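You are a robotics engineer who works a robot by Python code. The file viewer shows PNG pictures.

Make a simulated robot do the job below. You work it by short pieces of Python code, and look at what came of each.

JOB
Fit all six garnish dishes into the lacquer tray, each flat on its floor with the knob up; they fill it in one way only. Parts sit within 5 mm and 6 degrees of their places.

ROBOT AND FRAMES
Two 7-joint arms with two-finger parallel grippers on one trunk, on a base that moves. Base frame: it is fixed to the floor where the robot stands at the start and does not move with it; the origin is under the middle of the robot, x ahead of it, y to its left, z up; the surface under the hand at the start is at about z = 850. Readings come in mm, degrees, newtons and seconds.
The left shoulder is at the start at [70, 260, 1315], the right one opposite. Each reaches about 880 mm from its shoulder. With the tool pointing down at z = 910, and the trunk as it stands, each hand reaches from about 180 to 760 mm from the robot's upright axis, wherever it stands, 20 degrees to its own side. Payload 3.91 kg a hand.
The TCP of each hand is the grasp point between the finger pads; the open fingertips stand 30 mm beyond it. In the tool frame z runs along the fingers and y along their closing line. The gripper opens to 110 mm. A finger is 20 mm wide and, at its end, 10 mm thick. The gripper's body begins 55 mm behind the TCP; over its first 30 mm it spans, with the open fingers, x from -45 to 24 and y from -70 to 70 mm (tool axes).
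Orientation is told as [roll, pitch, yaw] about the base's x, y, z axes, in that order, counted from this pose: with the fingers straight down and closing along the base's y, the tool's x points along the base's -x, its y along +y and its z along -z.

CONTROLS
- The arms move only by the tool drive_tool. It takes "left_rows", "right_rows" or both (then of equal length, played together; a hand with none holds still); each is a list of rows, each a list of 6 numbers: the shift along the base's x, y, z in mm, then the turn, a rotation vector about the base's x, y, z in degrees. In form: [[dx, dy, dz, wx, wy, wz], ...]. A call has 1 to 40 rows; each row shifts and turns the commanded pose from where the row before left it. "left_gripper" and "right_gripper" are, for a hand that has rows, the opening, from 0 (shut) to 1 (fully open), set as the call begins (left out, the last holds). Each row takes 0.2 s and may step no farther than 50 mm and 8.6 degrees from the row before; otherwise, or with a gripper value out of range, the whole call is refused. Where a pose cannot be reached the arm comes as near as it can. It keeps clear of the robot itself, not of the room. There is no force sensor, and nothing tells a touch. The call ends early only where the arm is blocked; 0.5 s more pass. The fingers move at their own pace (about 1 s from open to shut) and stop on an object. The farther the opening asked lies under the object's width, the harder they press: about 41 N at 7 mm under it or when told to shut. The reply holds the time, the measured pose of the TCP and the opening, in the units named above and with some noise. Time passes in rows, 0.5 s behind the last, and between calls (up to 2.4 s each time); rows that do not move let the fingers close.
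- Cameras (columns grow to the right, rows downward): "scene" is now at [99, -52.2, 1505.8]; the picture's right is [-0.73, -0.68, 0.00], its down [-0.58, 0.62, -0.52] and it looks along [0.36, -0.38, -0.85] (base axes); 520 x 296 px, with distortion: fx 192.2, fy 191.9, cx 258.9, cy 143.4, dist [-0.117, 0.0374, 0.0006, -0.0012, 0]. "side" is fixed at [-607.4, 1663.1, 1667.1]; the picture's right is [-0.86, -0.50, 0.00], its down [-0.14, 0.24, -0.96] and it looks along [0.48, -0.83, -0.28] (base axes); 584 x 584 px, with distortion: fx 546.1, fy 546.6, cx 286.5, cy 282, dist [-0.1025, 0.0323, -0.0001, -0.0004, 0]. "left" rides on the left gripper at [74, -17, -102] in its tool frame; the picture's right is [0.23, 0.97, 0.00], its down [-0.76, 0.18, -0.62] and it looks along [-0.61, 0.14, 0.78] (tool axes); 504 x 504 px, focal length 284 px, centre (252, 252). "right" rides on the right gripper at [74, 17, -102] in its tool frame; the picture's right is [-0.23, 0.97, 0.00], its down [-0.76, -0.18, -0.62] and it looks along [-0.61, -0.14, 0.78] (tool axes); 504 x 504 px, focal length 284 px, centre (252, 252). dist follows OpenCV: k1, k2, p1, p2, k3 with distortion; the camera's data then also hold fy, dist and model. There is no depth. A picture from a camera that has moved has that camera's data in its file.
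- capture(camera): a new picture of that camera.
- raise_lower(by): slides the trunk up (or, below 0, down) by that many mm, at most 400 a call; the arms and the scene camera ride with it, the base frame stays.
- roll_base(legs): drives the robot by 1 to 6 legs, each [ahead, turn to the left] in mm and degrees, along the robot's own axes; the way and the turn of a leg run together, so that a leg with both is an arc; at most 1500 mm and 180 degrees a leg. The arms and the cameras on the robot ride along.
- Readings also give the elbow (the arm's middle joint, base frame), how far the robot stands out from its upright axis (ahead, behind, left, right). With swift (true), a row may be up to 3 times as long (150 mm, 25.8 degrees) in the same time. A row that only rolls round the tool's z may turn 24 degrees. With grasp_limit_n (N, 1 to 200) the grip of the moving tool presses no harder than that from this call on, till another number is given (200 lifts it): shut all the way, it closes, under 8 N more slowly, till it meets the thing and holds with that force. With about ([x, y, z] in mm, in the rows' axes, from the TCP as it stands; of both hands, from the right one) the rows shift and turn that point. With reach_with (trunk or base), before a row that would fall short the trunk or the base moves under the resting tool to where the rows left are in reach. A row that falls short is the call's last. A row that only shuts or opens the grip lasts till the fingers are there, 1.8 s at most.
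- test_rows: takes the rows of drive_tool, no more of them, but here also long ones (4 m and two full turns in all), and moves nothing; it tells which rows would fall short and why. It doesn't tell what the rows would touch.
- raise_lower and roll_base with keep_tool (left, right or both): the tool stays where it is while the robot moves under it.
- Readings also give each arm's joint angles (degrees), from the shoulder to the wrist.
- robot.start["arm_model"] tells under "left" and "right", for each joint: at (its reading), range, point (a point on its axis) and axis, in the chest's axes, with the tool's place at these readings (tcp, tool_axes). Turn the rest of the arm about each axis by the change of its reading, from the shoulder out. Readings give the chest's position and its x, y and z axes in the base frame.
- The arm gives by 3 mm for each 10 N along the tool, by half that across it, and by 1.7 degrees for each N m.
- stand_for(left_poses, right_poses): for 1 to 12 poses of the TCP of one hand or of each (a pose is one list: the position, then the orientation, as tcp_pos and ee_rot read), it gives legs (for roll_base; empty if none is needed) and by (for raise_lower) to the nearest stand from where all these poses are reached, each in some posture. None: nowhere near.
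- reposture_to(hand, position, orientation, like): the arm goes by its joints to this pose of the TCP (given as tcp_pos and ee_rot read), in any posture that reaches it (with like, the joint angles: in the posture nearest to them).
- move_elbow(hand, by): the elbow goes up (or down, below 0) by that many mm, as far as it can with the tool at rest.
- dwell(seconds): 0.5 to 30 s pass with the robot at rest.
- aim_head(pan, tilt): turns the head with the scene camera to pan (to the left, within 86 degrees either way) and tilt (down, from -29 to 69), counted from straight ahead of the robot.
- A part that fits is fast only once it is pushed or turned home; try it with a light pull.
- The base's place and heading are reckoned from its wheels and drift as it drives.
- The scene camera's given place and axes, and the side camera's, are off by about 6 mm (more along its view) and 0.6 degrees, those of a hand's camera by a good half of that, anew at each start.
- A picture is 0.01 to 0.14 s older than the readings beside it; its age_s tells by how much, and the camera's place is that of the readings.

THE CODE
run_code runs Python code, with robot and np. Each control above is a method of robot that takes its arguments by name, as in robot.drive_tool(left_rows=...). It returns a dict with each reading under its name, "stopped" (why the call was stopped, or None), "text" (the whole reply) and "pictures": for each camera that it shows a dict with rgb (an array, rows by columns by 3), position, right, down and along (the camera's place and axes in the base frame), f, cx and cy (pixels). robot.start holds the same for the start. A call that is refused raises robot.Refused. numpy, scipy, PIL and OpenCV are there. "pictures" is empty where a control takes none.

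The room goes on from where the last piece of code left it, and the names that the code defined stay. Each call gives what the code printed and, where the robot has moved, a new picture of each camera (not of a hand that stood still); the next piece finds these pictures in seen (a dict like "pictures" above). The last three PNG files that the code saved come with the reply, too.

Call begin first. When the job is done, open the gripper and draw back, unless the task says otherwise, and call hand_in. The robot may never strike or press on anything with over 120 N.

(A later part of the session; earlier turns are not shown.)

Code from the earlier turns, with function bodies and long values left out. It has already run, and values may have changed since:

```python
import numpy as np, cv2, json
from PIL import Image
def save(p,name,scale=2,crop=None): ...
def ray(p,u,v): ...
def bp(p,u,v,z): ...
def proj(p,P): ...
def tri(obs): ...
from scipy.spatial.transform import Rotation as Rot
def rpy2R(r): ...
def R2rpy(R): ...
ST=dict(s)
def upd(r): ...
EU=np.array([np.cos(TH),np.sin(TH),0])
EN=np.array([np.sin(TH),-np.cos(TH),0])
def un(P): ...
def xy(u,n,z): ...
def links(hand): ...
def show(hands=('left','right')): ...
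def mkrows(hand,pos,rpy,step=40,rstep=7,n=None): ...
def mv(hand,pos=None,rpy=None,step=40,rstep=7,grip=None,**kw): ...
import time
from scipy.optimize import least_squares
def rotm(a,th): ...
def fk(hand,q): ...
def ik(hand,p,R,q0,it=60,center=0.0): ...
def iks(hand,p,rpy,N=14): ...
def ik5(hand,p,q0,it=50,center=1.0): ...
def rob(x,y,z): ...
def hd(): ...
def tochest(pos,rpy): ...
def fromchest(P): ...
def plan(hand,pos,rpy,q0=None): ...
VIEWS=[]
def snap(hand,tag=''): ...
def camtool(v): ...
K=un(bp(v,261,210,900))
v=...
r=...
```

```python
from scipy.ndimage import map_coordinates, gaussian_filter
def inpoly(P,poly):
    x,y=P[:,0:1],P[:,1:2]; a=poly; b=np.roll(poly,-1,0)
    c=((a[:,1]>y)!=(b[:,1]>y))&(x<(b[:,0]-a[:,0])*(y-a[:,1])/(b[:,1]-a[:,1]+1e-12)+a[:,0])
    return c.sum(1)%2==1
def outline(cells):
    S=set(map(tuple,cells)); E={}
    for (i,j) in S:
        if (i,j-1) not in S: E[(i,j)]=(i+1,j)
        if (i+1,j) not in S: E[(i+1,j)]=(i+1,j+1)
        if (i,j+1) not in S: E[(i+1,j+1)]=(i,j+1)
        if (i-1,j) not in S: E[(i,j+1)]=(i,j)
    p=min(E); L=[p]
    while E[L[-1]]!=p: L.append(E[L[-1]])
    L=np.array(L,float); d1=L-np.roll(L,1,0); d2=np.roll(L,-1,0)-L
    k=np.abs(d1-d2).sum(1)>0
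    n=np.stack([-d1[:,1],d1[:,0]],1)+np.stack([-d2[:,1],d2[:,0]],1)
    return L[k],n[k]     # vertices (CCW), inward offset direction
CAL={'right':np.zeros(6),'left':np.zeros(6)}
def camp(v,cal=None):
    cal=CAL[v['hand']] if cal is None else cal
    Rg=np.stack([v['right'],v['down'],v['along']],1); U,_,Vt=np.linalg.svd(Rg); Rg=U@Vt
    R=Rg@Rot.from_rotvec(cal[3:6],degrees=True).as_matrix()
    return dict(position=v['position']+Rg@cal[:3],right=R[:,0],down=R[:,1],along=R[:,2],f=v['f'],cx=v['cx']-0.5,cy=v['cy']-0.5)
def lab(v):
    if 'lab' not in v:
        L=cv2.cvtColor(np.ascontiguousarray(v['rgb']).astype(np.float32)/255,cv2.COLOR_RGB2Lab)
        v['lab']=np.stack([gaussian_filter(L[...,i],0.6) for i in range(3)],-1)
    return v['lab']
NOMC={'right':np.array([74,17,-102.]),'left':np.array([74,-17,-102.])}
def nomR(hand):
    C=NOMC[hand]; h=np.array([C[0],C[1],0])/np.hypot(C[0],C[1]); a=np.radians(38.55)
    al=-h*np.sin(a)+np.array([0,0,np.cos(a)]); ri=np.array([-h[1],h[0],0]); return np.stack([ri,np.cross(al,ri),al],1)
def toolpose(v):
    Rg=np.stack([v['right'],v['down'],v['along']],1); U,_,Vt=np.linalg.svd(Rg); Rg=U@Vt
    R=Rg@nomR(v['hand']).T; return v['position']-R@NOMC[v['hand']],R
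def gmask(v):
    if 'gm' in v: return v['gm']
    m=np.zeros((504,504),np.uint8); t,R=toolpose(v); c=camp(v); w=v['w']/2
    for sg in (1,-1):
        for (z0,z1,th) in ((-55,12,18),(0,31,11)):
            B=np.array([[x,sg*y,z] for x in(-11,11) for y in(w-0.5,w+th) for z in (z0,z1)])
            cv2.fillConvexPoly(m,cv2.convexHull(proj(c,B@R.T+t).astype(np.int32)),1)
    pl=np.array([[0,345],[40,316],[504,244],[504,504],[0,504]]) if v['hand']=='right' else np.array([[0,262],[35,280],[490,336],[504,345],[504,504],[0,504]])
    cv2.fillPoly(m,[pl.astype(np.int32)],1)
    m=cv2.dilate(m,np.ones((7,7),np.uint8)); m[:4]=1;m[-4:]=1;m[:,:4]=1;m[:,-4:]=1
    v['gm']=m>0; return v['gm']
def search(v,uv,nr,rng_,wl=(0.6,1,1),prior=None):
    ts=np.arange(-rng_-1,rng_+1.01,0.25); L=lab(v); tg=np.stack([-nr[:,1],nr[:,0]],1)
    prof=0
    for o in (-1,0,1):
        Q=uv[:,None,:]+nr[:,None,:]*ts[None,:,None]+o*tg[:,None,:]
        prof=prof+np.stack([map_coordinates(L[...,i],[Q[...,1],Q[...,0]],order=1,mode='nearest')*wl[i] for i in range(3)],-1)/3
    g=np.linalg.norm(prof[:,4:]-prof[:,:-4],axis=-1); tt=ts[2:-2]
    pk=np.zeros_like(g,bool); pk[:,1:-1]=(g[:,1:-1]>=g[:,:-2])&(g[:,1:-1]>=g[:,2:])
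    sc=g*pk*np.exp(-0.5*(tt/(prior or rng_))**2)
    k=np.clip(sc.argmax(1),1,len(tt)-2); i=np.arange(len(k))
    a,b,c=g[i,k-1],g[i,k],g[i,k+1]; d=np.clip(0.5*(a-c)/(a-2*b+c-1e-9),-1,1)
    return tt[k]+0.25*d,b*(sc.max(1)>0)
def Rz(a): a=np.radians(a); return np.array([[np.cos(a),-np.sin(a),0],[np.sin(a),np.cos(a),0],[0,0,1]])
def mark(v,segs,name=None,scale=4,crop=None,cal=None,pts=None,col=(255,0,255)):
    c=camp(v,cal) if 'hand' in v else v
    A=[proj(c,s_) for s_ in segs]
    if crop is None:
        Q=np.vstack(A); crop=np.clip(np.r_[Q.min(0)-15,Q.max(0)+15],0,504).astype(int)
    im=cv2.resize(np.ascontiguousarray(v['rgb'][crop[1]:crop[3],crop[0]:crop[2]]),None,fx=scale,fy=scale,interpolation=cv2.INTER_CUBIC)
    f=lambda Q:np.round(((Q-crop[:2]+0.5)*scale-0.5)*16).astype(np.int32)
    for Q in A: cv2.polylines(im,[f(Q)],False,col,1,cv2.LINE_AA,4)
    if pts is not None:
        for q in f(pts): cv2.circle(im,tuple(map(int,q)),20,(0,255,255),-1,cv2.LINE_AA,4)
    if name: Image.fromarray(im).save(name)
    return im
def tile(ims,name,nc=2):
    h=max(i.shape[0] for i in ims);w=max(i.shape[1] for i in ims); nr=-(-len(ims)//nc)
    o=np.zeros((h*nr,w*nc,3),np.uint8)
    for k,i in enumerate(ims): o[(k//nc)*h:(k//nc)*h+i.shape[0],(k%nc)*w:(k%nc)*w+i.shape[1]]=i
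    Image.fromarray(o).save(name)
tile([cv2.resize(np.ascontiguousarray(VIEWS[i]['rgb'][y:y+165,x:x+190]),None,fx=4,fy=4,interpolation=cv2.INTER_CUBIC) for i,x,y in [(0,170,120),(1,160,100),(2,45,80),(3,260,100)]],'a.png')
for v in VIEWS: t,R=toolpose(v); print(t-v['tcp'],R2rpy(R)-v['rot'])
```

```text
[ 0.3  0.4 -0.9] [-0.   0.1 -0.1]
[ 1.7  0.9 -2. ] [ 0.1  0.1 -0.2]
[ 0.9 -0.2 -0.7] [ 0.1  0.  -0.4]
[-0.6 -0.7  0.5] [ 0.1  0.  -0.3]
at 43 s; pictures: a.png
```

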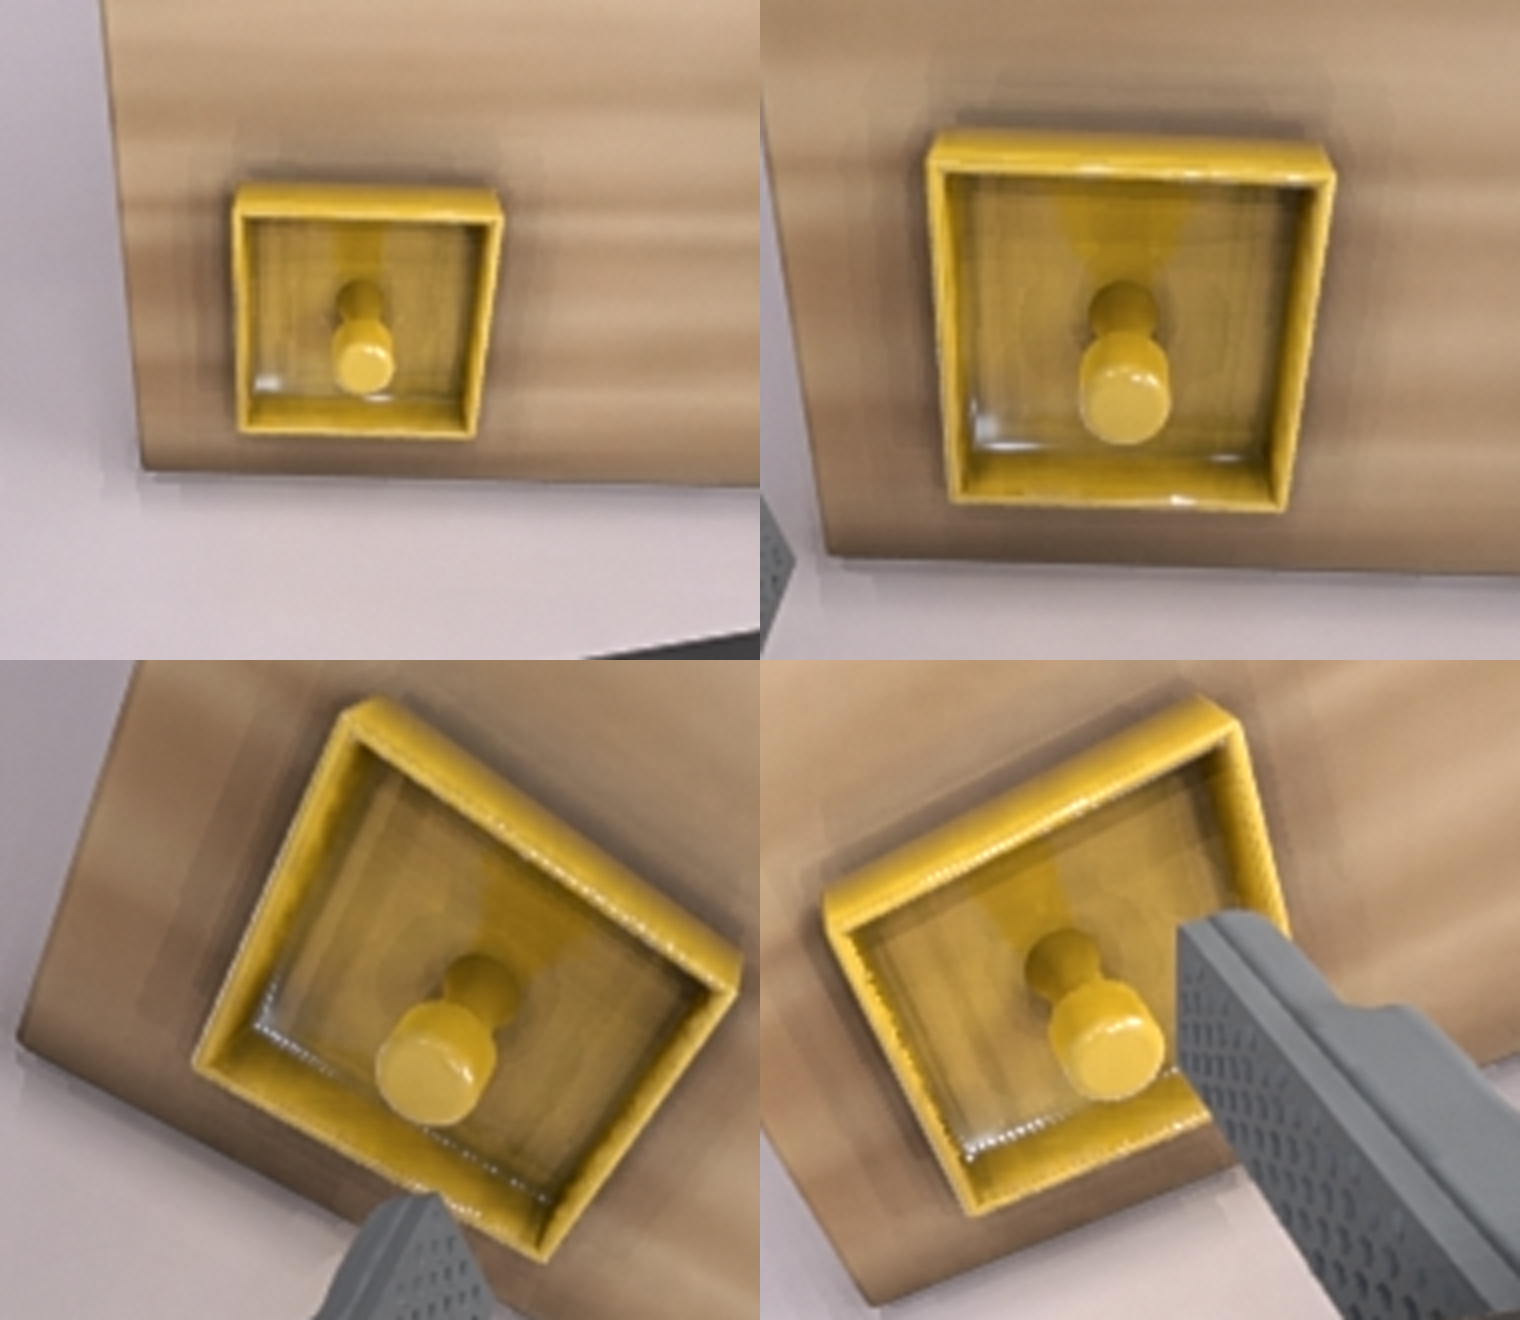

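```python
M={0:((170,120),(0,0),dict(A=(231,211),B=(503,214),C=(475,438),D=(240,434),a=(238,184),b=(494,188),E=(142,469),K=(364,369))),
1:((160,100),(760,0),dict(A=(925,160),B=(1336,172),C=(1285,513),D=(949,502),a=(938,128),b=(1322,143),E=(828,555),K=(1125,403))),
2:((45,80),(0,660),dict(A=(341,713),B=(738,994),C=(543,1264),D=(191,1063),a=(375,694),b=(742,962),E=(18,1040),K=(428,1080))),
3:((260,100),(760,660),dict(A=(823,928),B=(1240,720),D=(973,1216),a=(826,890),b=(1200,692),E=(875,1306),K=(1110,1057)))}
OB=[(i,k,(np.array(q)-t)/4+o-0.5) for i,(o,t,d) in M.items() for k,q in d.items()]
names='ABCDabEK'
X0=np.array([tri([(camp(VIEWS[i]),*uv) for i,k,uv in OB if k==n])[0] for n in names])
print(un(X0))
def fromtcp(v):
    R=rpy2R(v['rot']); Rc=R@nomR(v['hand']); return dict(v,position=v['tcp']+R@NOMC[v['hand']],right=Rc[:,0],down=Rc[:,1],along=Rc[:,2])
for VV in (VIEWS,[fromtcp(v) for v in VIEWS]):
    def res(x):
        X=x[6:].reshape(-1,3)
        return np.r_[np.concatenate([(proj(camp(VV[i],x[:6]),X[names.index(k)])[0]-uv)/0.4 for i,k,uv in OB]),x[:3]/2.5,x[3:6]/0.35]
    x0=np.r_[np.zeros(6),X0.ravel()]; o=least_squares(res,x0); print('rms0',np.std(res(x0))*0.4,'rms',np.std(o.fun)*0.4,np.round(o.x[:6],2)); print(un(o.x[6:].reshape(-1,3)))
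```

```text
[[-468.   540.   860.7]
 [-387.4  538.3  866.2]
 [-390.4  606.8  881. ]
 [-467.1  615.1  868.1]
 [-466.2  537.   849.6]
 [-386.8  540.1  841.8]
 [-505.8  651.7  840.2]
 [-427.4  581.1  882.3]]
rms0 0.6736490213122761 rms 0.5103287985931025 [-0.3 -1.1 -1.5 -0.5  0.6 -0.9]
[[-466.1  539.2  865.8]
 [-386.   537.9  866.6]
 [-387.1  609.   878.7]
 [-464.1  613.7  872.5]
 [-464.   535.6  857.5]
 [-384.9  540.3  840.6]
 [-501.7  651.6  844.4]
 [-425.4  580.9  883.9]]
rms0 0.8857202776218085 rms 0.5918320145083219 [-2.1  0.6  1.8  0.1  0.1  0.7]
[[-469.2  541.2  858.9]
 [-388.   540.5  863.3]
 [-383.6  641.4  832.7]
 [-469.3  619.6  861.9]
 [-466.9  537.1  851.4]
 [-386.9  542.3  838.3]
 [-508.3  655.9  834.5]
 [-428.6  586.4  874.7]]
at 43 s; pictures: none, as the robot has not moved
```

```python
def go(hand,pos=None,rpy=None,**k):
    r=mv(hand,pos,rpy,**k); return r
def look(hand,pos,rpy,tag,**k):
    r=mv(hand,pos,rpy,**k)
    if 'out of reach' in r['text']: print([l for l in r['text'].split('\n') if 'reach' in l])
    upd(robot.dwell(seconds=0.5)); return snap(hand,tag)
W=-55.7
for (u,n,z,rp) in [(-370,510,985,[0,0,W-40]),(-428,480,1000,[0,0,W+15]),(-470,490,1040,[0,0,W+55]),(-485,510,985,[0,0,W+100])]:
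    print(plan('right',xy(u,n,z),rp))
    v=look('right',xy(u,n,z),rp,'y')
# tilted views
for (u,n,z,yaw,ax,ang) in [(-430,510,1000,15,EU,15),(-420,500,1000,15,EN,18),(-440,500,1000,15,EN,-18)]:
    R=Rot.from_rotvec(ax*ang,degrees=True).as_matrix()@rpy2R([0,0,W+yaw]); rp=R2rpy(R)
    pl=plan('right',xy(u,n,z),rp); print(pl)
    if pl[1]<1 and pl[4][1]<530: v=look('right',xy(u,n,z),rp,'y')
v=look('right',xy(-430,510,1000),[0,0,W+15],'y')
tile([v['rgb'][:340] for v in VIEWS[4:]],'a.png',3); show(['right'])
```

```text
(array([ 72.6,  35.3, -90.1,  78.2, -77. , -11.8, 170.9]), np.float64(0.0), 1, array([-514.9,  336.4, 1308.4]), array([-382. ,  520.3, 1250.8]))
(array([  82.2,   44.6, -105.1,   89.1,  -69.3,   -5.2,  118.6]), np.float64(0.0), 15, array([-565.9,  311.5, 1351.6]), array([-433.2,  484.9, 1267.2]))
(array([  89.6,   47.8, -109.7,   87.5,  -70. ,    0.6,   74.1]), np.float64(0.0), 14, array([-582.3,  300.2, 1386.5]), array([-469.4,  489.5, 1307.5]))
(array([  79.7,   44.5, -104.2,   73.9,  -67.4,   -1.3,   19.4]), np.float64(0.0), 17, array([-566.4,  309.9, 1342.2]), array([-486.5,  510.8, 1252.5]))
(array([  86.9,   29.2, -118.9,   61.6,  -74.5,   19.8,  106.9]), np.float64(0.0), 9, array([-483.1,  368. , 1359.7]), array([-407.7,  564.7, 1257.6]))
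(array([ 77. ,  48.5, -96.2,  80.3, -63.6,   9.7, 106. ]), np.float64(0.0), 20, array([-584.4,  290.5, 1328.3]), array([-491.7,  493.3, 1256.8]))
(array([  86.3,   32.8, -116.2,   83.3,  -75.7,  -11.2,  126.9]), np.float64(0.0), 8, array([-504.3,  358. , 1366.2]), array([-366.7,  511.9, 1255.9]))
t 59.5 base [-68.4, -1.0, -56.2] un [-57.1 -37.7] out [612.0, 284.0, 432.0, 562.0] chest z 1402.0 stopped None
right tcp [-67.8, -663.4, 1000.2] un [-429.9  509.8 1000.2] rot [-0.1, 0.4, -40.8] w 110.0 q [83.8, 40.3, -108.7, 80.5, -67.3, -1.0, 115.2] 
    elbow un [-544.   328.8 1359.7] wrist un [-429.5  512.4 1267.1]
at 60 s; pictures: scene, right, side, a.png
```

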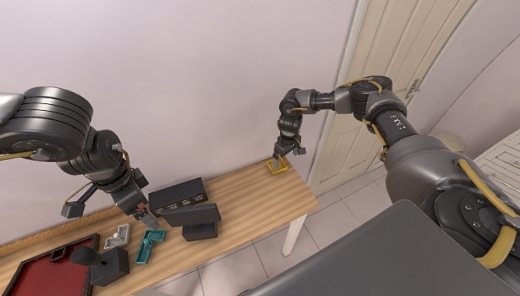

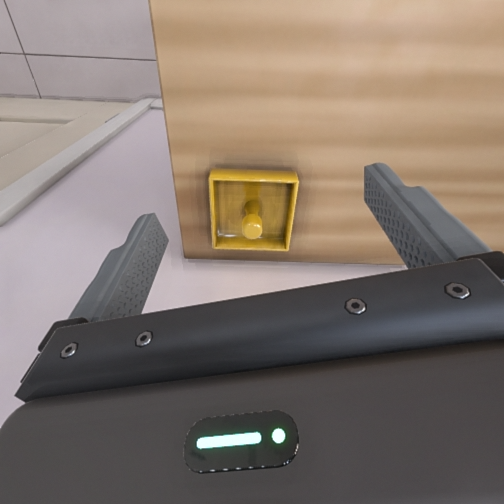

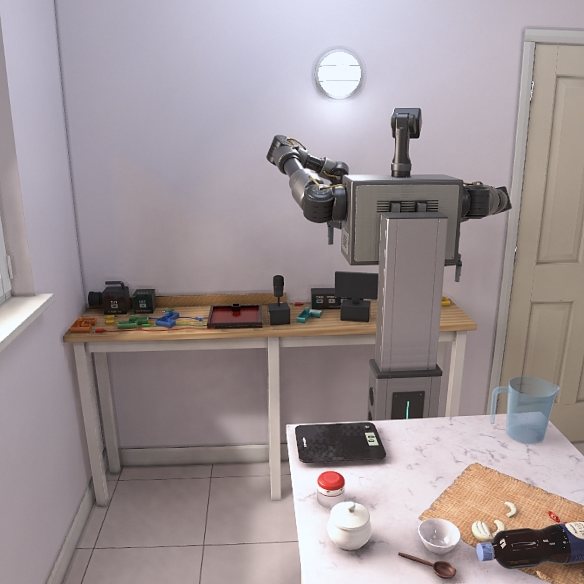

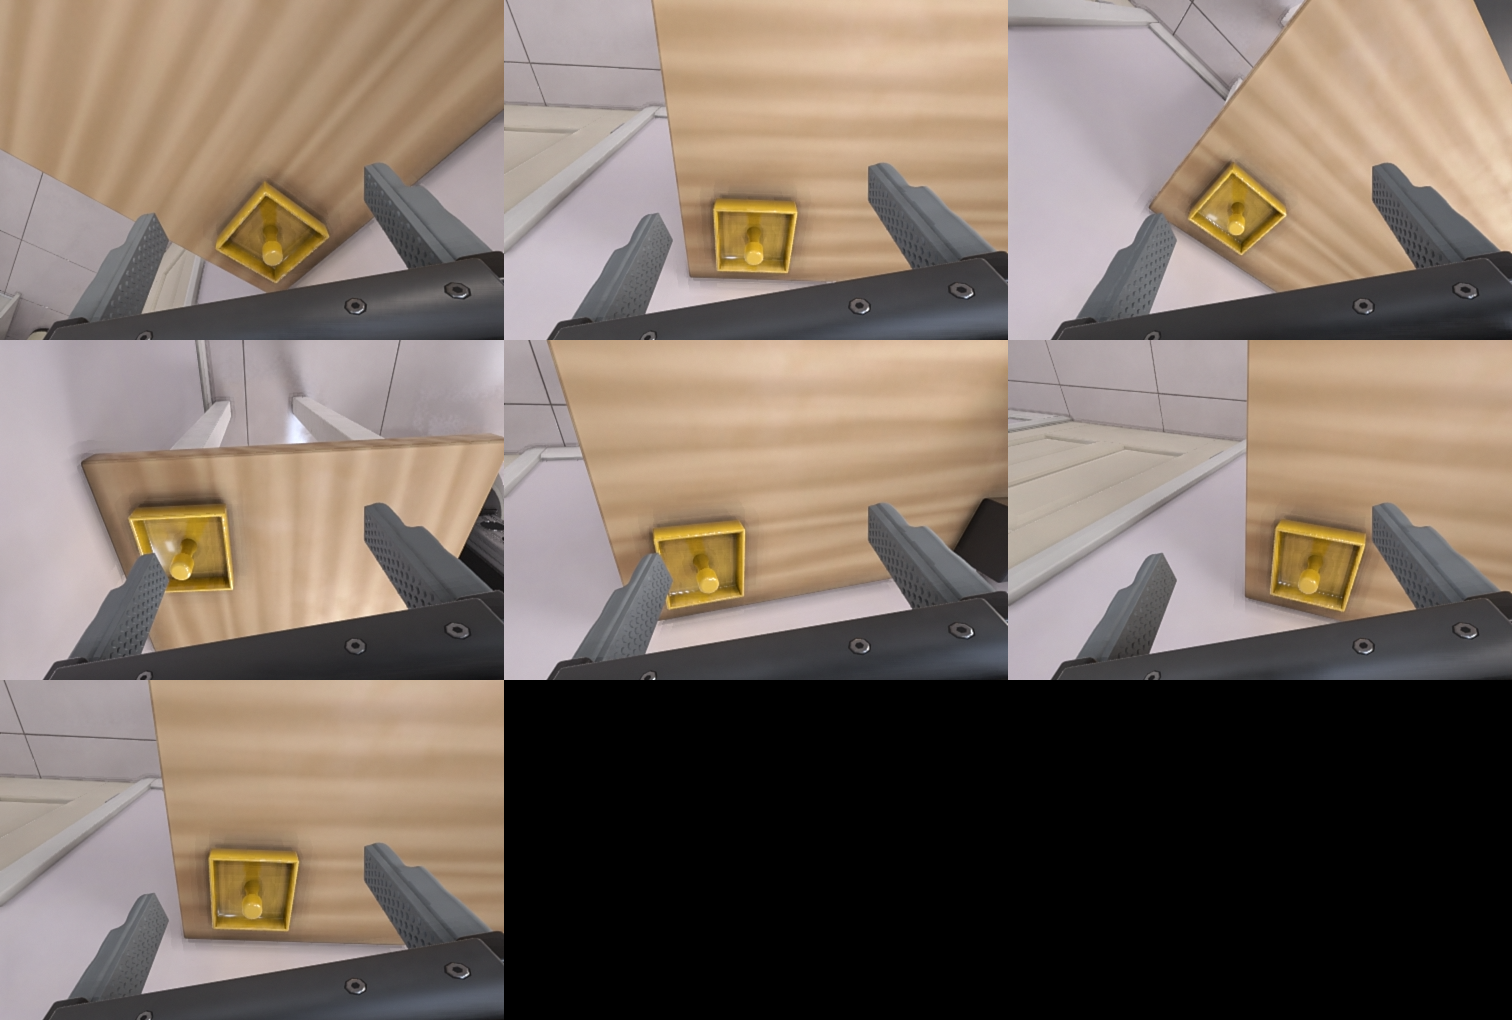

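```python
SH={'yellow':[(0,0),(1,0),(0,1),(1,1)]}
G=dict(P=40.,c=1.,H=22.,t=2.5,kz=45.,kr=8.)
KNOB={'yellow':np.zeros(2)}
def Rp(o): return Rz(o['yaw'])@Rot.from_rotvec([o.get('rx',0),o.get('ry',0),0],degrees=True).as_matrix()
def tw(o,L): return np.asarray(L)@Rp(o).T+np.array([o['x'],o['y'],o['z']])
def dpoly(name,g,inset):
    V,N=outline(SH[name]); return (V-(np.mean(SH[name],0)+0.5))*g['P']+N*inset
def dloc(name,g):
    Po=dpoly(name,g,g['c']);Pi=dpoly(name,g,g['c']+g['t']); n=len(Po)
    f=lambda Q,z: np.stack([np.c_[Q,np.full(n,z)],np.c_[np.roll(Q,-1,0),np.full(n,z)]],1)
    return np.concatenate([f(Po,g['H']),f(Po,0),f(Pi,g['H'])])
def hits_prism(Cl,Pl,poly,z0,z1):
    # does the ray from local points Pl to the camera Cl pass through the prism
    h=np.zeros(len(Pl),bool)
    for z in np.linspace(z0,z1,8):
        s_=(z-Pl[:,2])/(Cl[2]-Pl[:,2]); Q=Pl+(Cl-Pl)*s_[:,None]
        h|=(s_>1e-3)&inpoly(Q[:,:2],poly)
    return h
def knobpoly(name,g,ex=2.5):
    a=np.linspace(0,2*np.pi,10)[:-1]; return KNOB.get(name,np.zeros(2))+(g['kr']+ex)*np.stack([np.cos(a),np.sin(a)],1)
def dsamples(name,o,g,C,step=3.,kinds=(0,1,2)):
    S=dloc(name,g); n=len(S)//3; Cl=Rp(o).T@(C-np.array([o['x'],o['y'],o['z']])); I=[];T=[]
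    for k,(a,b) in enumerate(S):
        d=b-a; l=np.linalg.norm(d); no=np.array([d[1],-d[0],0])/l; fr=no@(Cl-a)>0
        if k//n not in kinds or (k//n==0)==fr: continue
        t=np.arange(3.5,l-3.4,step)/l; I+=[k]*len(t); T+=list(t)
    I=np.array(I,int);T=np.array(T); Pl=S[I,0]+(S[I,1]-S[I,0])*T[:,None]
    ok=~hits_prism(Cl,Pl,dpoly(name,g,g['c']+0.3),1,g['H']-0.5)&~hits_prism(Cl,Pl,knobpoly(name,g),3,g['kz']+1)
    return I[ok],T[ok]
class Dish:
    def __init__(s,name,key=None,kinds=(0,1,2)): s.name=name; s.key=key or name; s.kinds=kinds; s.wl=(0.6,1,1)
    def o(s,p): return {k:p.get(s.key+'.'+k,0.) for k in('x','y','z','yaw','rx','ry')}
    def g(s,p): return {k:p.get(k,G[k]) for k in G}
    def segs(s,p): S=dloc(s.name,s.g(p)); return tw(s.o(p),S.reshape(-1,3)).reshape(-1,2,3)
    def samples(s,p,C): return dsamples(s.name,s.o(p),s.g(p),C,kinds=s.kinds)
    def hides(s,p,C,Pw):
        o=s.o(p);g=s.g(p);R=Rp(o);t=np.array([o['x'],o['y'],o['z']]); Cl=(C-t)@R;Pl=(Pw-t)@R
        return hits_prism(Cl,Pl,dpoly(s.name,g,g['c']-1.0),0,g['H']+0.5)|hits_prism(Cl,Pl,knobpoly(s.name,g),3,g['kz']+1)
def vcal(p,v,i):
    h=v['hand']; return np.array([p.get('%s%d'%(h,k),CAL[h][k])+p.get('v%d.%d'%(i,k),0) for k in range(6)])
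def fit(views,objs,p,free,ranges=(6,4,2.5,2),prior={},occ=(),verbose=True,gmin=3.,fs=0.4):
    p=dict(p); p0=dict(p)
    for rg_ in ranges:
        D=[]
        for i,v in enumerate(views):
            c=camp(v,vcal(p,v,i)); gm=gmask(v)
            for j,ob in enumerate(objs):
                I,T=ob.samples(p,c['position'])
                if len(I)==0: continue
                S=ob.segs(p); Pw=S[I,0]+(S[I,1]-S[I,0])*T[:,None]; uv=proj(c,Pw); d=proj(c,Pw+(S[I,1]-S[I,0])*0.01)-uv
                d/=np.linalg.norm(d,axis=1,keepdims=True); nr=np.stack([d[:,1],-d[:,0]],1)
                q=np.clip(np.round(uv).astype(int),0,503); ok=~gm[q[:,1],q[:,0]]&((Pw-c['position'])@c['along']>30)
                for o2 in list(objs)+list(occ):
                    if o2 is not ob: ok&=~o2.hides(p,c['position'],Pw)
                if ok.sum()<3: continue
                I,T,uv,nr=I[ok],T[ok],uv[ok],nr[ok]; off,st=search(v,uv,nr,rg_,ob.wl); ok=st>gmin
                D.append((i,j,I[ok],T[ok],(uv+nr*off[:,None])[ok],nr[ok],np.clip(st[ok]/10,0.3,1)))
        def rs(x,parts=False):
            pp=dict(p); pp.update(zip(free,x)); SS=[ob.segs(pp) for ob in objs]; cs=[camp(v,vcal(pp,v,i)) for i,v in enumerate(views)]
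            out=[((proj(cs[i],SS[j][I,0]+(SS[j][I,1]-SS[j][I,0])*T[:,None])-F)*nr).sum(1)*(1 if parts else w) for i,j,I,T,F,nr,w in D]
            if parts: return out
            r=np.concatenate(out); f_=max(fs,rg_/6); r=np.sign(r)*f_*np.sqrt(np.log1p((r/f_)**2))
            return np.r_[r,[(pp[k]-p0[k])/sg for k,sg in prior.items()]]
        o=least_squares(rs,[p[k] for k in free],x_scale=1.0,diff_step=None,max_nfev=12,method='trf'); p.update(zip(free,o.x))
    out=rs(o.x,True)
    if verbose:
        for j,ob in enumerate(objs): print(ob.key,' '.join('%d:%.2f(%d)'%(d[0],np.median(np.abs(r)),len(r)) for d,r in zip(D,out) if d[1]==j and len(r)))
    global LASTD; LASTD=(D,out)
    return p
def pr(p,keys): print(', '.join('%s=%.2f'%(k,p[k]) for k in keys))
X=xy(-428,577,0); p={'yellow.x':X[0],'yellow.y':X[1],'yellow.z':846.,'yellow.yaw':34.3,'c':1.,'H':22.,'t':2.5}
ck=['right%d'%k for k in range(6)]; p.update({k:0. for k in ck})
yk=['yellow.x','yellow.y','yellow.z','yellow.yaw','c','H','t']; Yd=Dish('yellow')
t0=time.time()
p=fit(VIEWS,[Yd],p,yk,ranges=(8,6,4)); pr(p,yk)
p=fit(VIEWS,[Yd],p,yk+ck,ranges=(4,3,2),prior={k:(3 if i<3 else 0.5) for i,k in enumerate(ck)}); pr(p,yk+ck); print(time.time()-t0)
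tile([mark(v,Yd.segs(p),scale=3,cal=vcal(p,v,i)) for i,v in enumerate(VIEWS)],'a.png',4)
```

```text
yellow 0:0.71(118) 1:0.67(118) 2:0.27(112) 3:0.83(97) 4:0.58(134) 5:0.43(118) 6:0.81(140) 7:2.51(121) 8:0.81(98) 9:1.23(108) 10:0.44(118)
yellow.x=-29.10, yellow.y=-715.99, yellow.z=853.71, yellow.yaw=33.80, c=0.68, H=16.55, t=3.05
yellow 0:0.35(119) 1:0.74(119) 2:0.17(113) 3:0.13(97) 4:0.42(135) 5:0.99(119) 6:0.54(142) 7:0.27(124) 8:0.23(102) 9:0.26(112) 10:0.30(119)
yellow.x=-30.65, yellow.y=-717.79, yellow.z=854.80, yellow.yaw=33.28, c=0.70, H=18.58, t=2.45, right0=-1.83, right1=0.43, right2=-4.35, right3=-0.39, right4=-0.16, right5=0.44
4.222401142120361
at 60 s; pictures: none, as the robot has not moved
```

View /workdir/runs/start0/a.png

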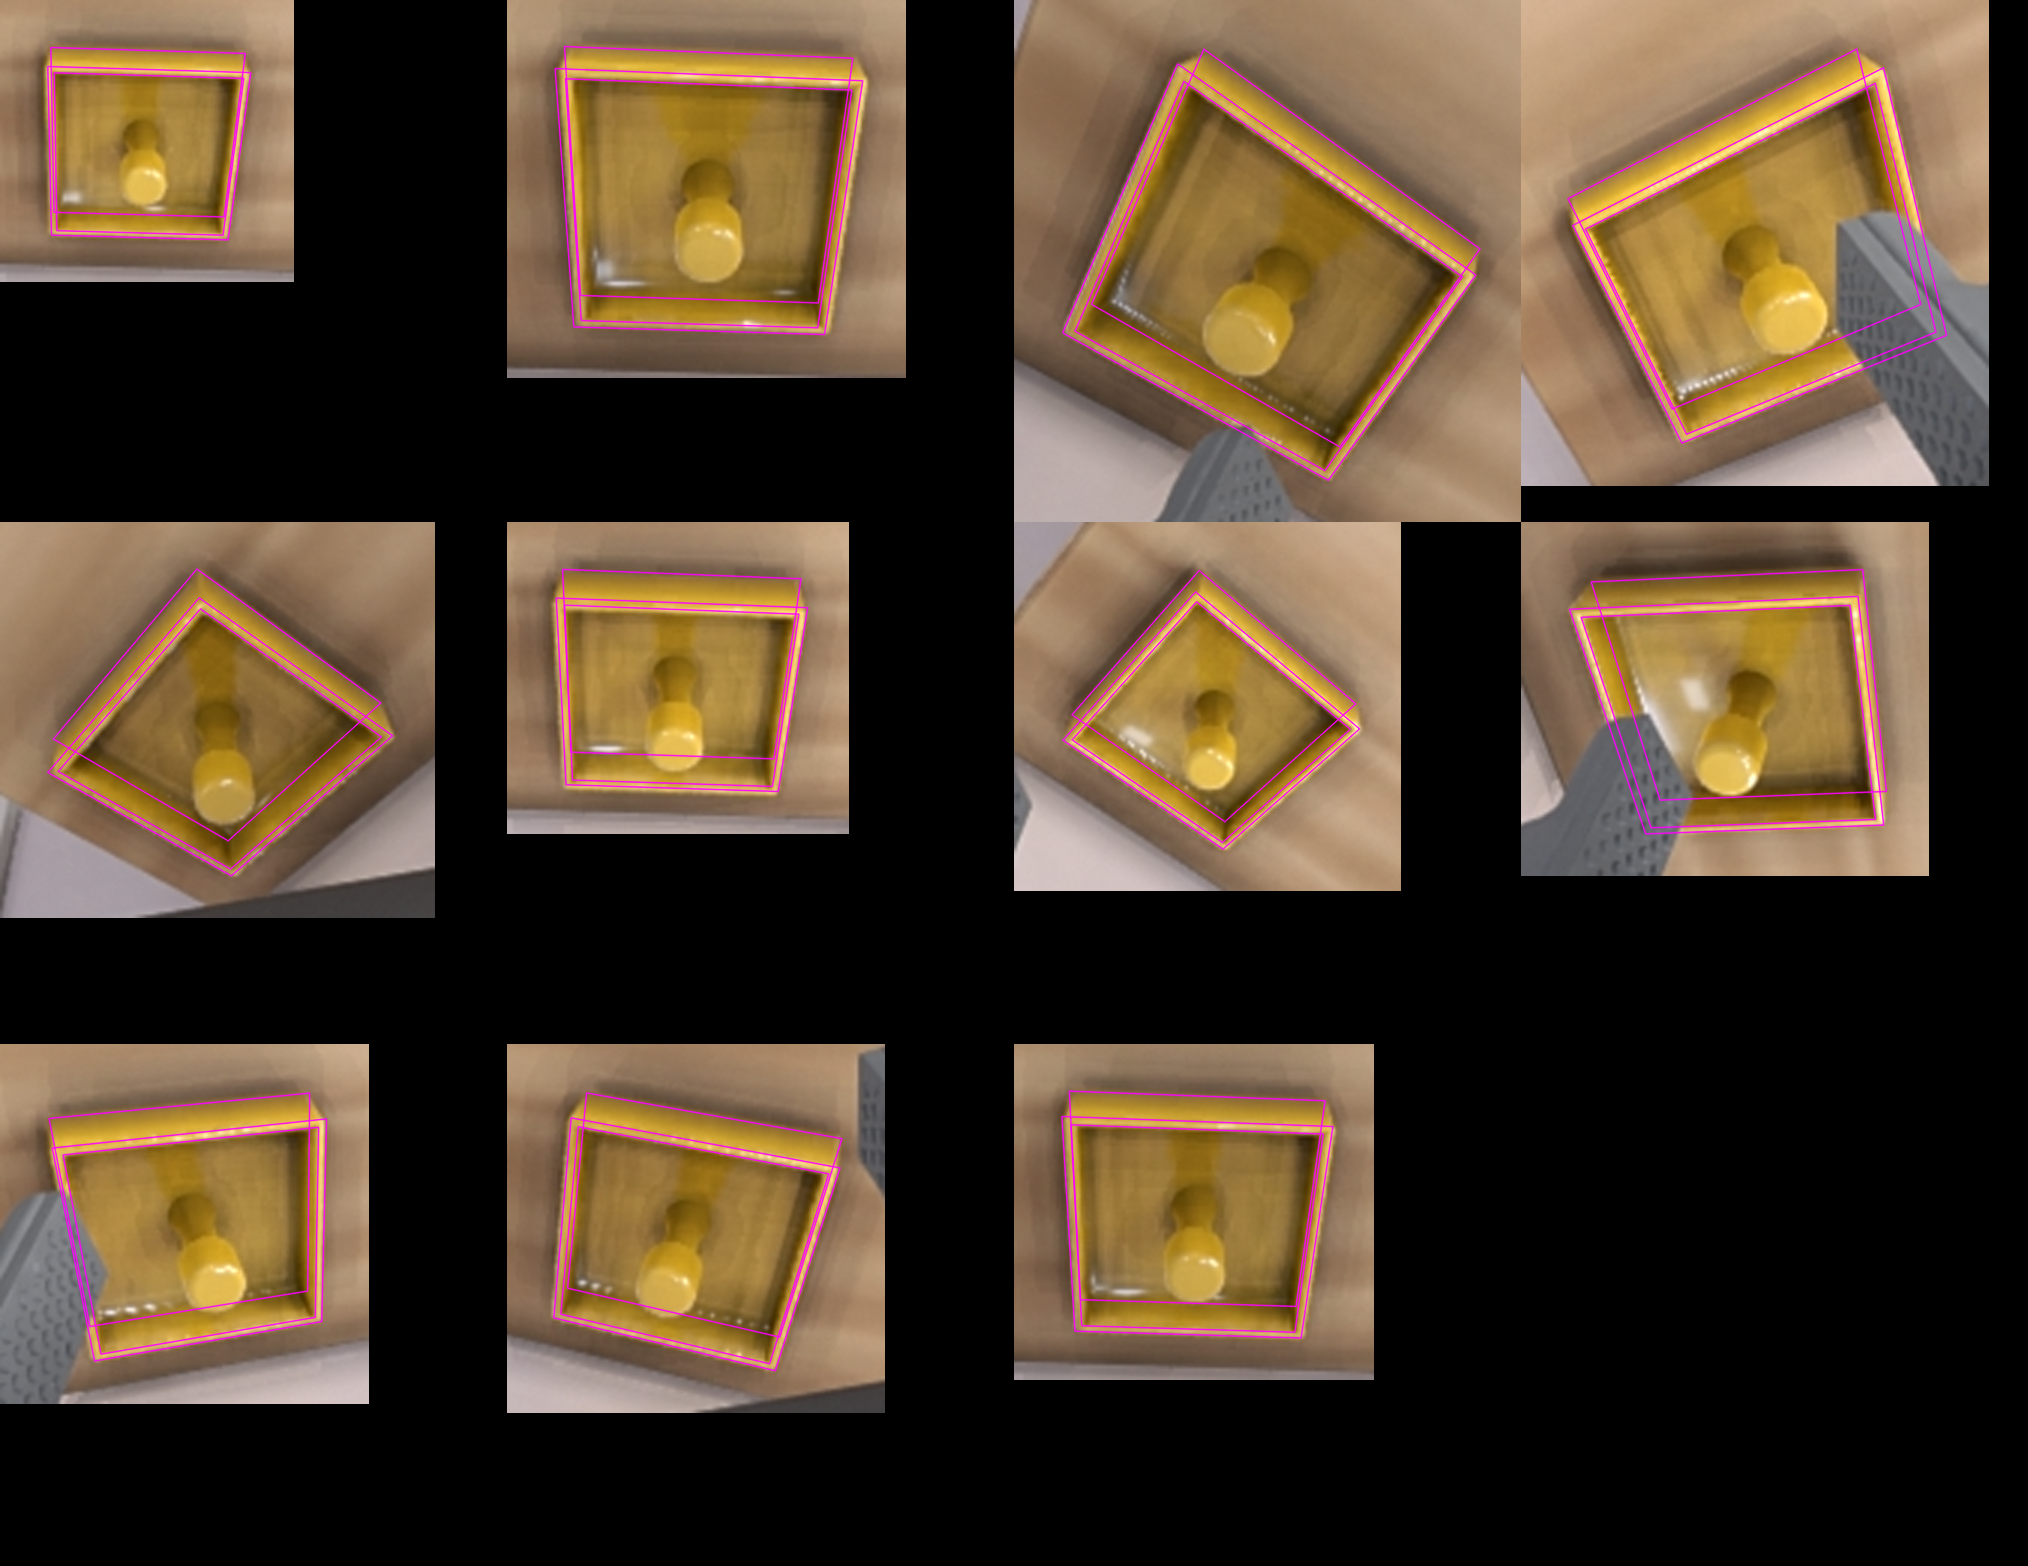

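```python
class Knob(Dish):
    N=48
    def segs(s,p):
        g=s.g(p); k=np.array([p.get(s.name+'.kx',KNOB.get(s.name,[0,0])[0]),p.get(s.name+'.ky',KNOB.get(s.name,[0,0])[1])]); a=np.linspace(0,2*np.pi,s.N+1)
        Q=k+g['kr']*np.stack([np.cos(a),np.sin(a)],1); top=np.c_[Q,np.full(s.N+1,g['kz'])]; lo=top-[0,0,12]
        S=np.concatenate([np.stack([top[:-1],top[1:]],1),np.stack([top[:-1],lo[:-1]],1)])
        return tw(s.o(p),S.reshape(-1,3)).reshape(-1,2,3)
    def samples(s,p,C):
        S=s.segs(p); c=S[:s.N,0].mean(0); no=S[:s.N].mean(1)-c; f=((C-S[:s.N].mean(1))*no).sum(1)>0
        I=list(np.where(~f)[0]);T=[0.5]*len(I)
        for k in np.where(f!=np.roll(f,1))[0]: I+=[s.N+k]*5; T+=[.2,.35,.5,.65,.8]
        return np.array(I),np.array(T)
    def hides(s,p,C,Pw): return np.zeros(len(Pw),bool)
class Lines:
    def __init__(s,key,fn,step=5): s.key=key; s.segs=fn; s.wl=(0.6,1,1); s.step=step
    def samples(s,p,C):
        I=[];T=[]
        for k,(a,b) in enumerate(s.segs(p)):
            l=np.linalg.norm(b-a); t=np.arange(4,l-4,s.step)/l; I+=[k]*len(t);T+=list(t)
        return np.array(I),np.array(T)
    def hides(s,p,C,Pw): return np.zeros(len(Pw),bool)
def benchsegs(p):
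    o=dict(x=p['b.x'],y=p['b.y'],z=p['b.z'],yaw=p['b.yaw']); return np.array([tw(o,[[0,0,0],[200,0,0]]),tw(o,[[0,0,0],[0,200,0]])])
Bn=Lines('bench',benchsegs)
class Yk(Dish):
    def hides(s,p,C,Pw): return np.zeros(len(Pw),bool)
Kn=Knob('yellow')
def k1(ob,p,views,free,**k): return fit(views,[ob],p,free,**k)
vv=VIEWS[:7]+VIEWS[8:]
X,e=tri([(camp(VIEWS[i],vcal(p,VIEWS[i],99)),*uv) for i,k,uv in OB if k=='E']+[(camp(VIEWS[7],vcal(p,VIEWS[7],99)),82,123)]); print(un(X),e)
p.update({'b.x':X[0],'b.y':X[1],'b.z':X[2],'b.yaw':33.5,'kz':48.,'kr':8.})
vk=['v%d.%d'%(i,k) for i in range(len(VIEWS)) for k in range(5)]; p.update({k:0. for k in vk})
pri={k:(3 if i<3 else 0.5) for i,k in enumerate(ck)}; pri.update({k:(0.4 if int(k[-1])<3 else 0.08) for k in vk})
p=fit(VIEWS,[Yd],p,yk+ck+vk,ranges=(3,2),prior=pri); pr(p,yk+ck)
print(np.round([[p['v%d.%d'%(i,k)] for k in range(5)] for i in range(len(VIEWS))],2).tolist())
p=fit(VIEWS,[Kn],p,['kz','kr'],ranges=(8,5,3,2)); pr(p,['kz','kr'])
bk=['b.x','b.y','b.z','b.yaw']; p=fit(VIEWS,[Bn],p,bk,ranges=(5,3,2),occ=[Yd]); pr(p,bk); print(un([p['b.x'],p['b.y'],p['b.z']]))
tile([mark(VIEWS[i],np.concatenate([Yd.segs(p)[:4],Kn.segs(p)[:48:2],Kn.segs(p)[48::12]]),scale=5,cal=vcal(p,VIEWS[i],i)) for i in (4,7,8,5)],'a.png',2)
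```

```text
[-507.4  647.8  848.5] [array([1. , 0.1]), array([-0.6, -0.2]), array([-0.2,  0.1]), array([-0.8, -0.1]), array([-0.6,  0. ])]
yellow 0:0.18(119) 1:0.25(119) 2:0.08(113) 3:0.12(97) 4:0.24(134) 5:0.20(119) 6:0.13(142) 7:0.30(124) 8:0.16(99) 9:0.18(112) 10:0.19(119)
yellow.x=-30.85, yellow.y=-718.05, yellow.z=855.21, yellow.yaw=33.32, c=0.61, H=18.05, t=2.70, right0=-2.34, right1=1.04, right2=-3.93, right3=-0.24, right4=-0.15, right5=0.47
[[0.27, 0.24, 0.07, -0.06, 0.07], [-0.59, 0.2, 0.04, -0.03, -0.1], [0.02, -0.13, -0.18, 0.02, -0.01], [0.19, 0.11, 0.04, -0.02, 0.03], [-0.36, -0.15, -0.3, 0.02, -0.06], [0.32, -0.41, 0.12, 0.09, 0.06], [-0.29, -0.09, -0.05, 0.03, -0.07], [0.15, 0.0, 0.01, 0.0, 0.03], [0.28, 0.11, 0.05, -0.03, 0.06], [0.28, 0.09, 0.13, -0.01, 0.05], [-0.28, 0.04, 0.08, -0.01, -0.05]]
yellow 0:0.50(35) 1:0.12(35) 2:0.24(35) 3:0.52(18) 4:0.15(35) 5:0.28(35) 6:0.22(35) 7:0.20(35) 8:0.19(35) 9:0.36(35) 10:0.27(35)
kz=40.82, kr=8.76
bench 0:0.20(78) 1:0.19(77) 2:0.28(57) 3:0.13(62) 4:0.29(36) 5:0.23(56) 6:0.89(69) 7:0.31(23) 8:0.12(58) 9:0.34(54) 10:0.19(78)
b.x=-54.12, b.y=-824.08, b.z=847.04, b.yaw=33.29
[-509.1  650.3  847. ]
at 60 s; pictures: a.png
```

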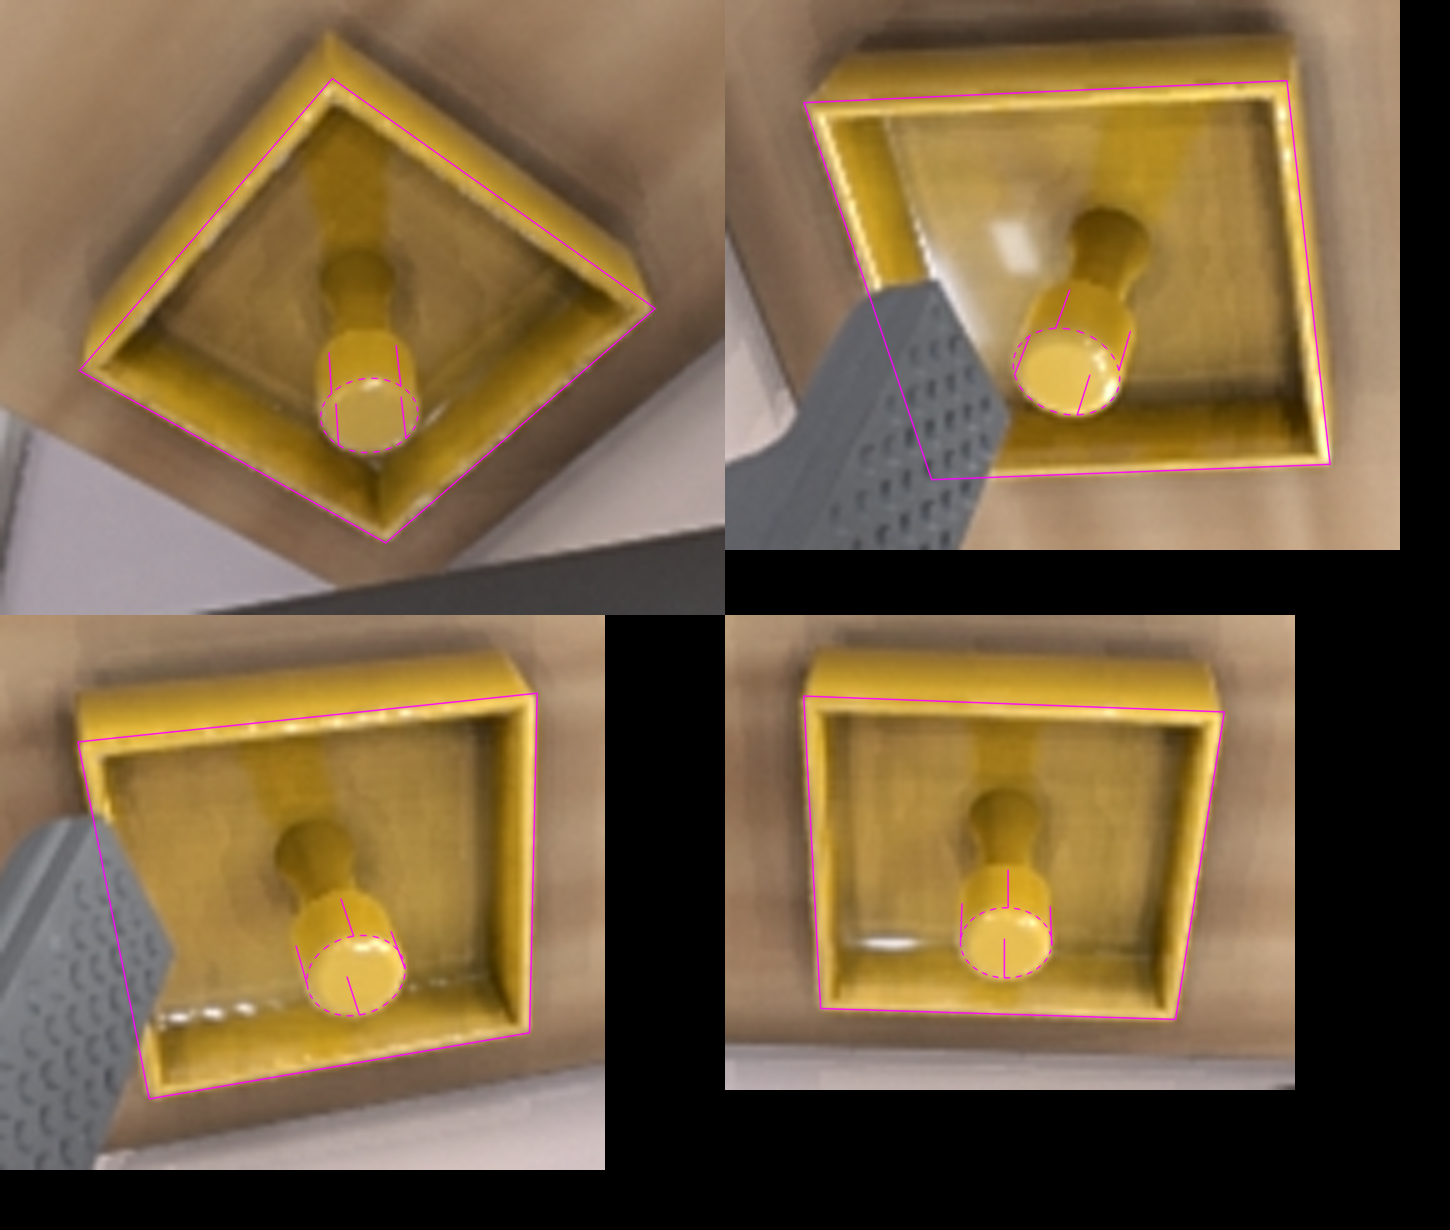

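```python
CAL['right']=np.array([p[k] for k in ck]); PY=dict(p)
G.update(c=0.6,H=18.05,t=2.7,kz=40.8,kr=8.8)
def grip(hand,w,**k):
    r=upd(robot.drive_tool(**{hand+'_rows':[[0,0,0,0,0,0]],hand+'_gripper':float(w/110)},**k)); return r
def fsegs(v):
    t,R=toolpose(v); S=[]
    for sg in (1,-1):
        y=sg*v['w']/2; S.append(np.array([[10,y,-10],[10,y,30],[-10,y,30],[-10,y,-10]])@R.T+t)
    return S
va=VIEWS[-1]; FV=[va]
grip('right',40); FV.append(snap('right','f'))
grip('right',18); FV.append(snap('right','f')); print([v['w'] for v in FV])
tile([mark(va,fsegs(va),scale=5,crop=np.array([90,190,230,320])),mark(va,fsegs(va),scale=5,crop=np.array([330,140,470,270]))]+[mark(v,fsegs(v),scale=5,crop=np.array([190,160,340,300])) for v in FV[1:]],'a.png')
```

```text
[110.0, 40.3, 18.6]
at 61 s; pictures: scene, right, side, a.png
```

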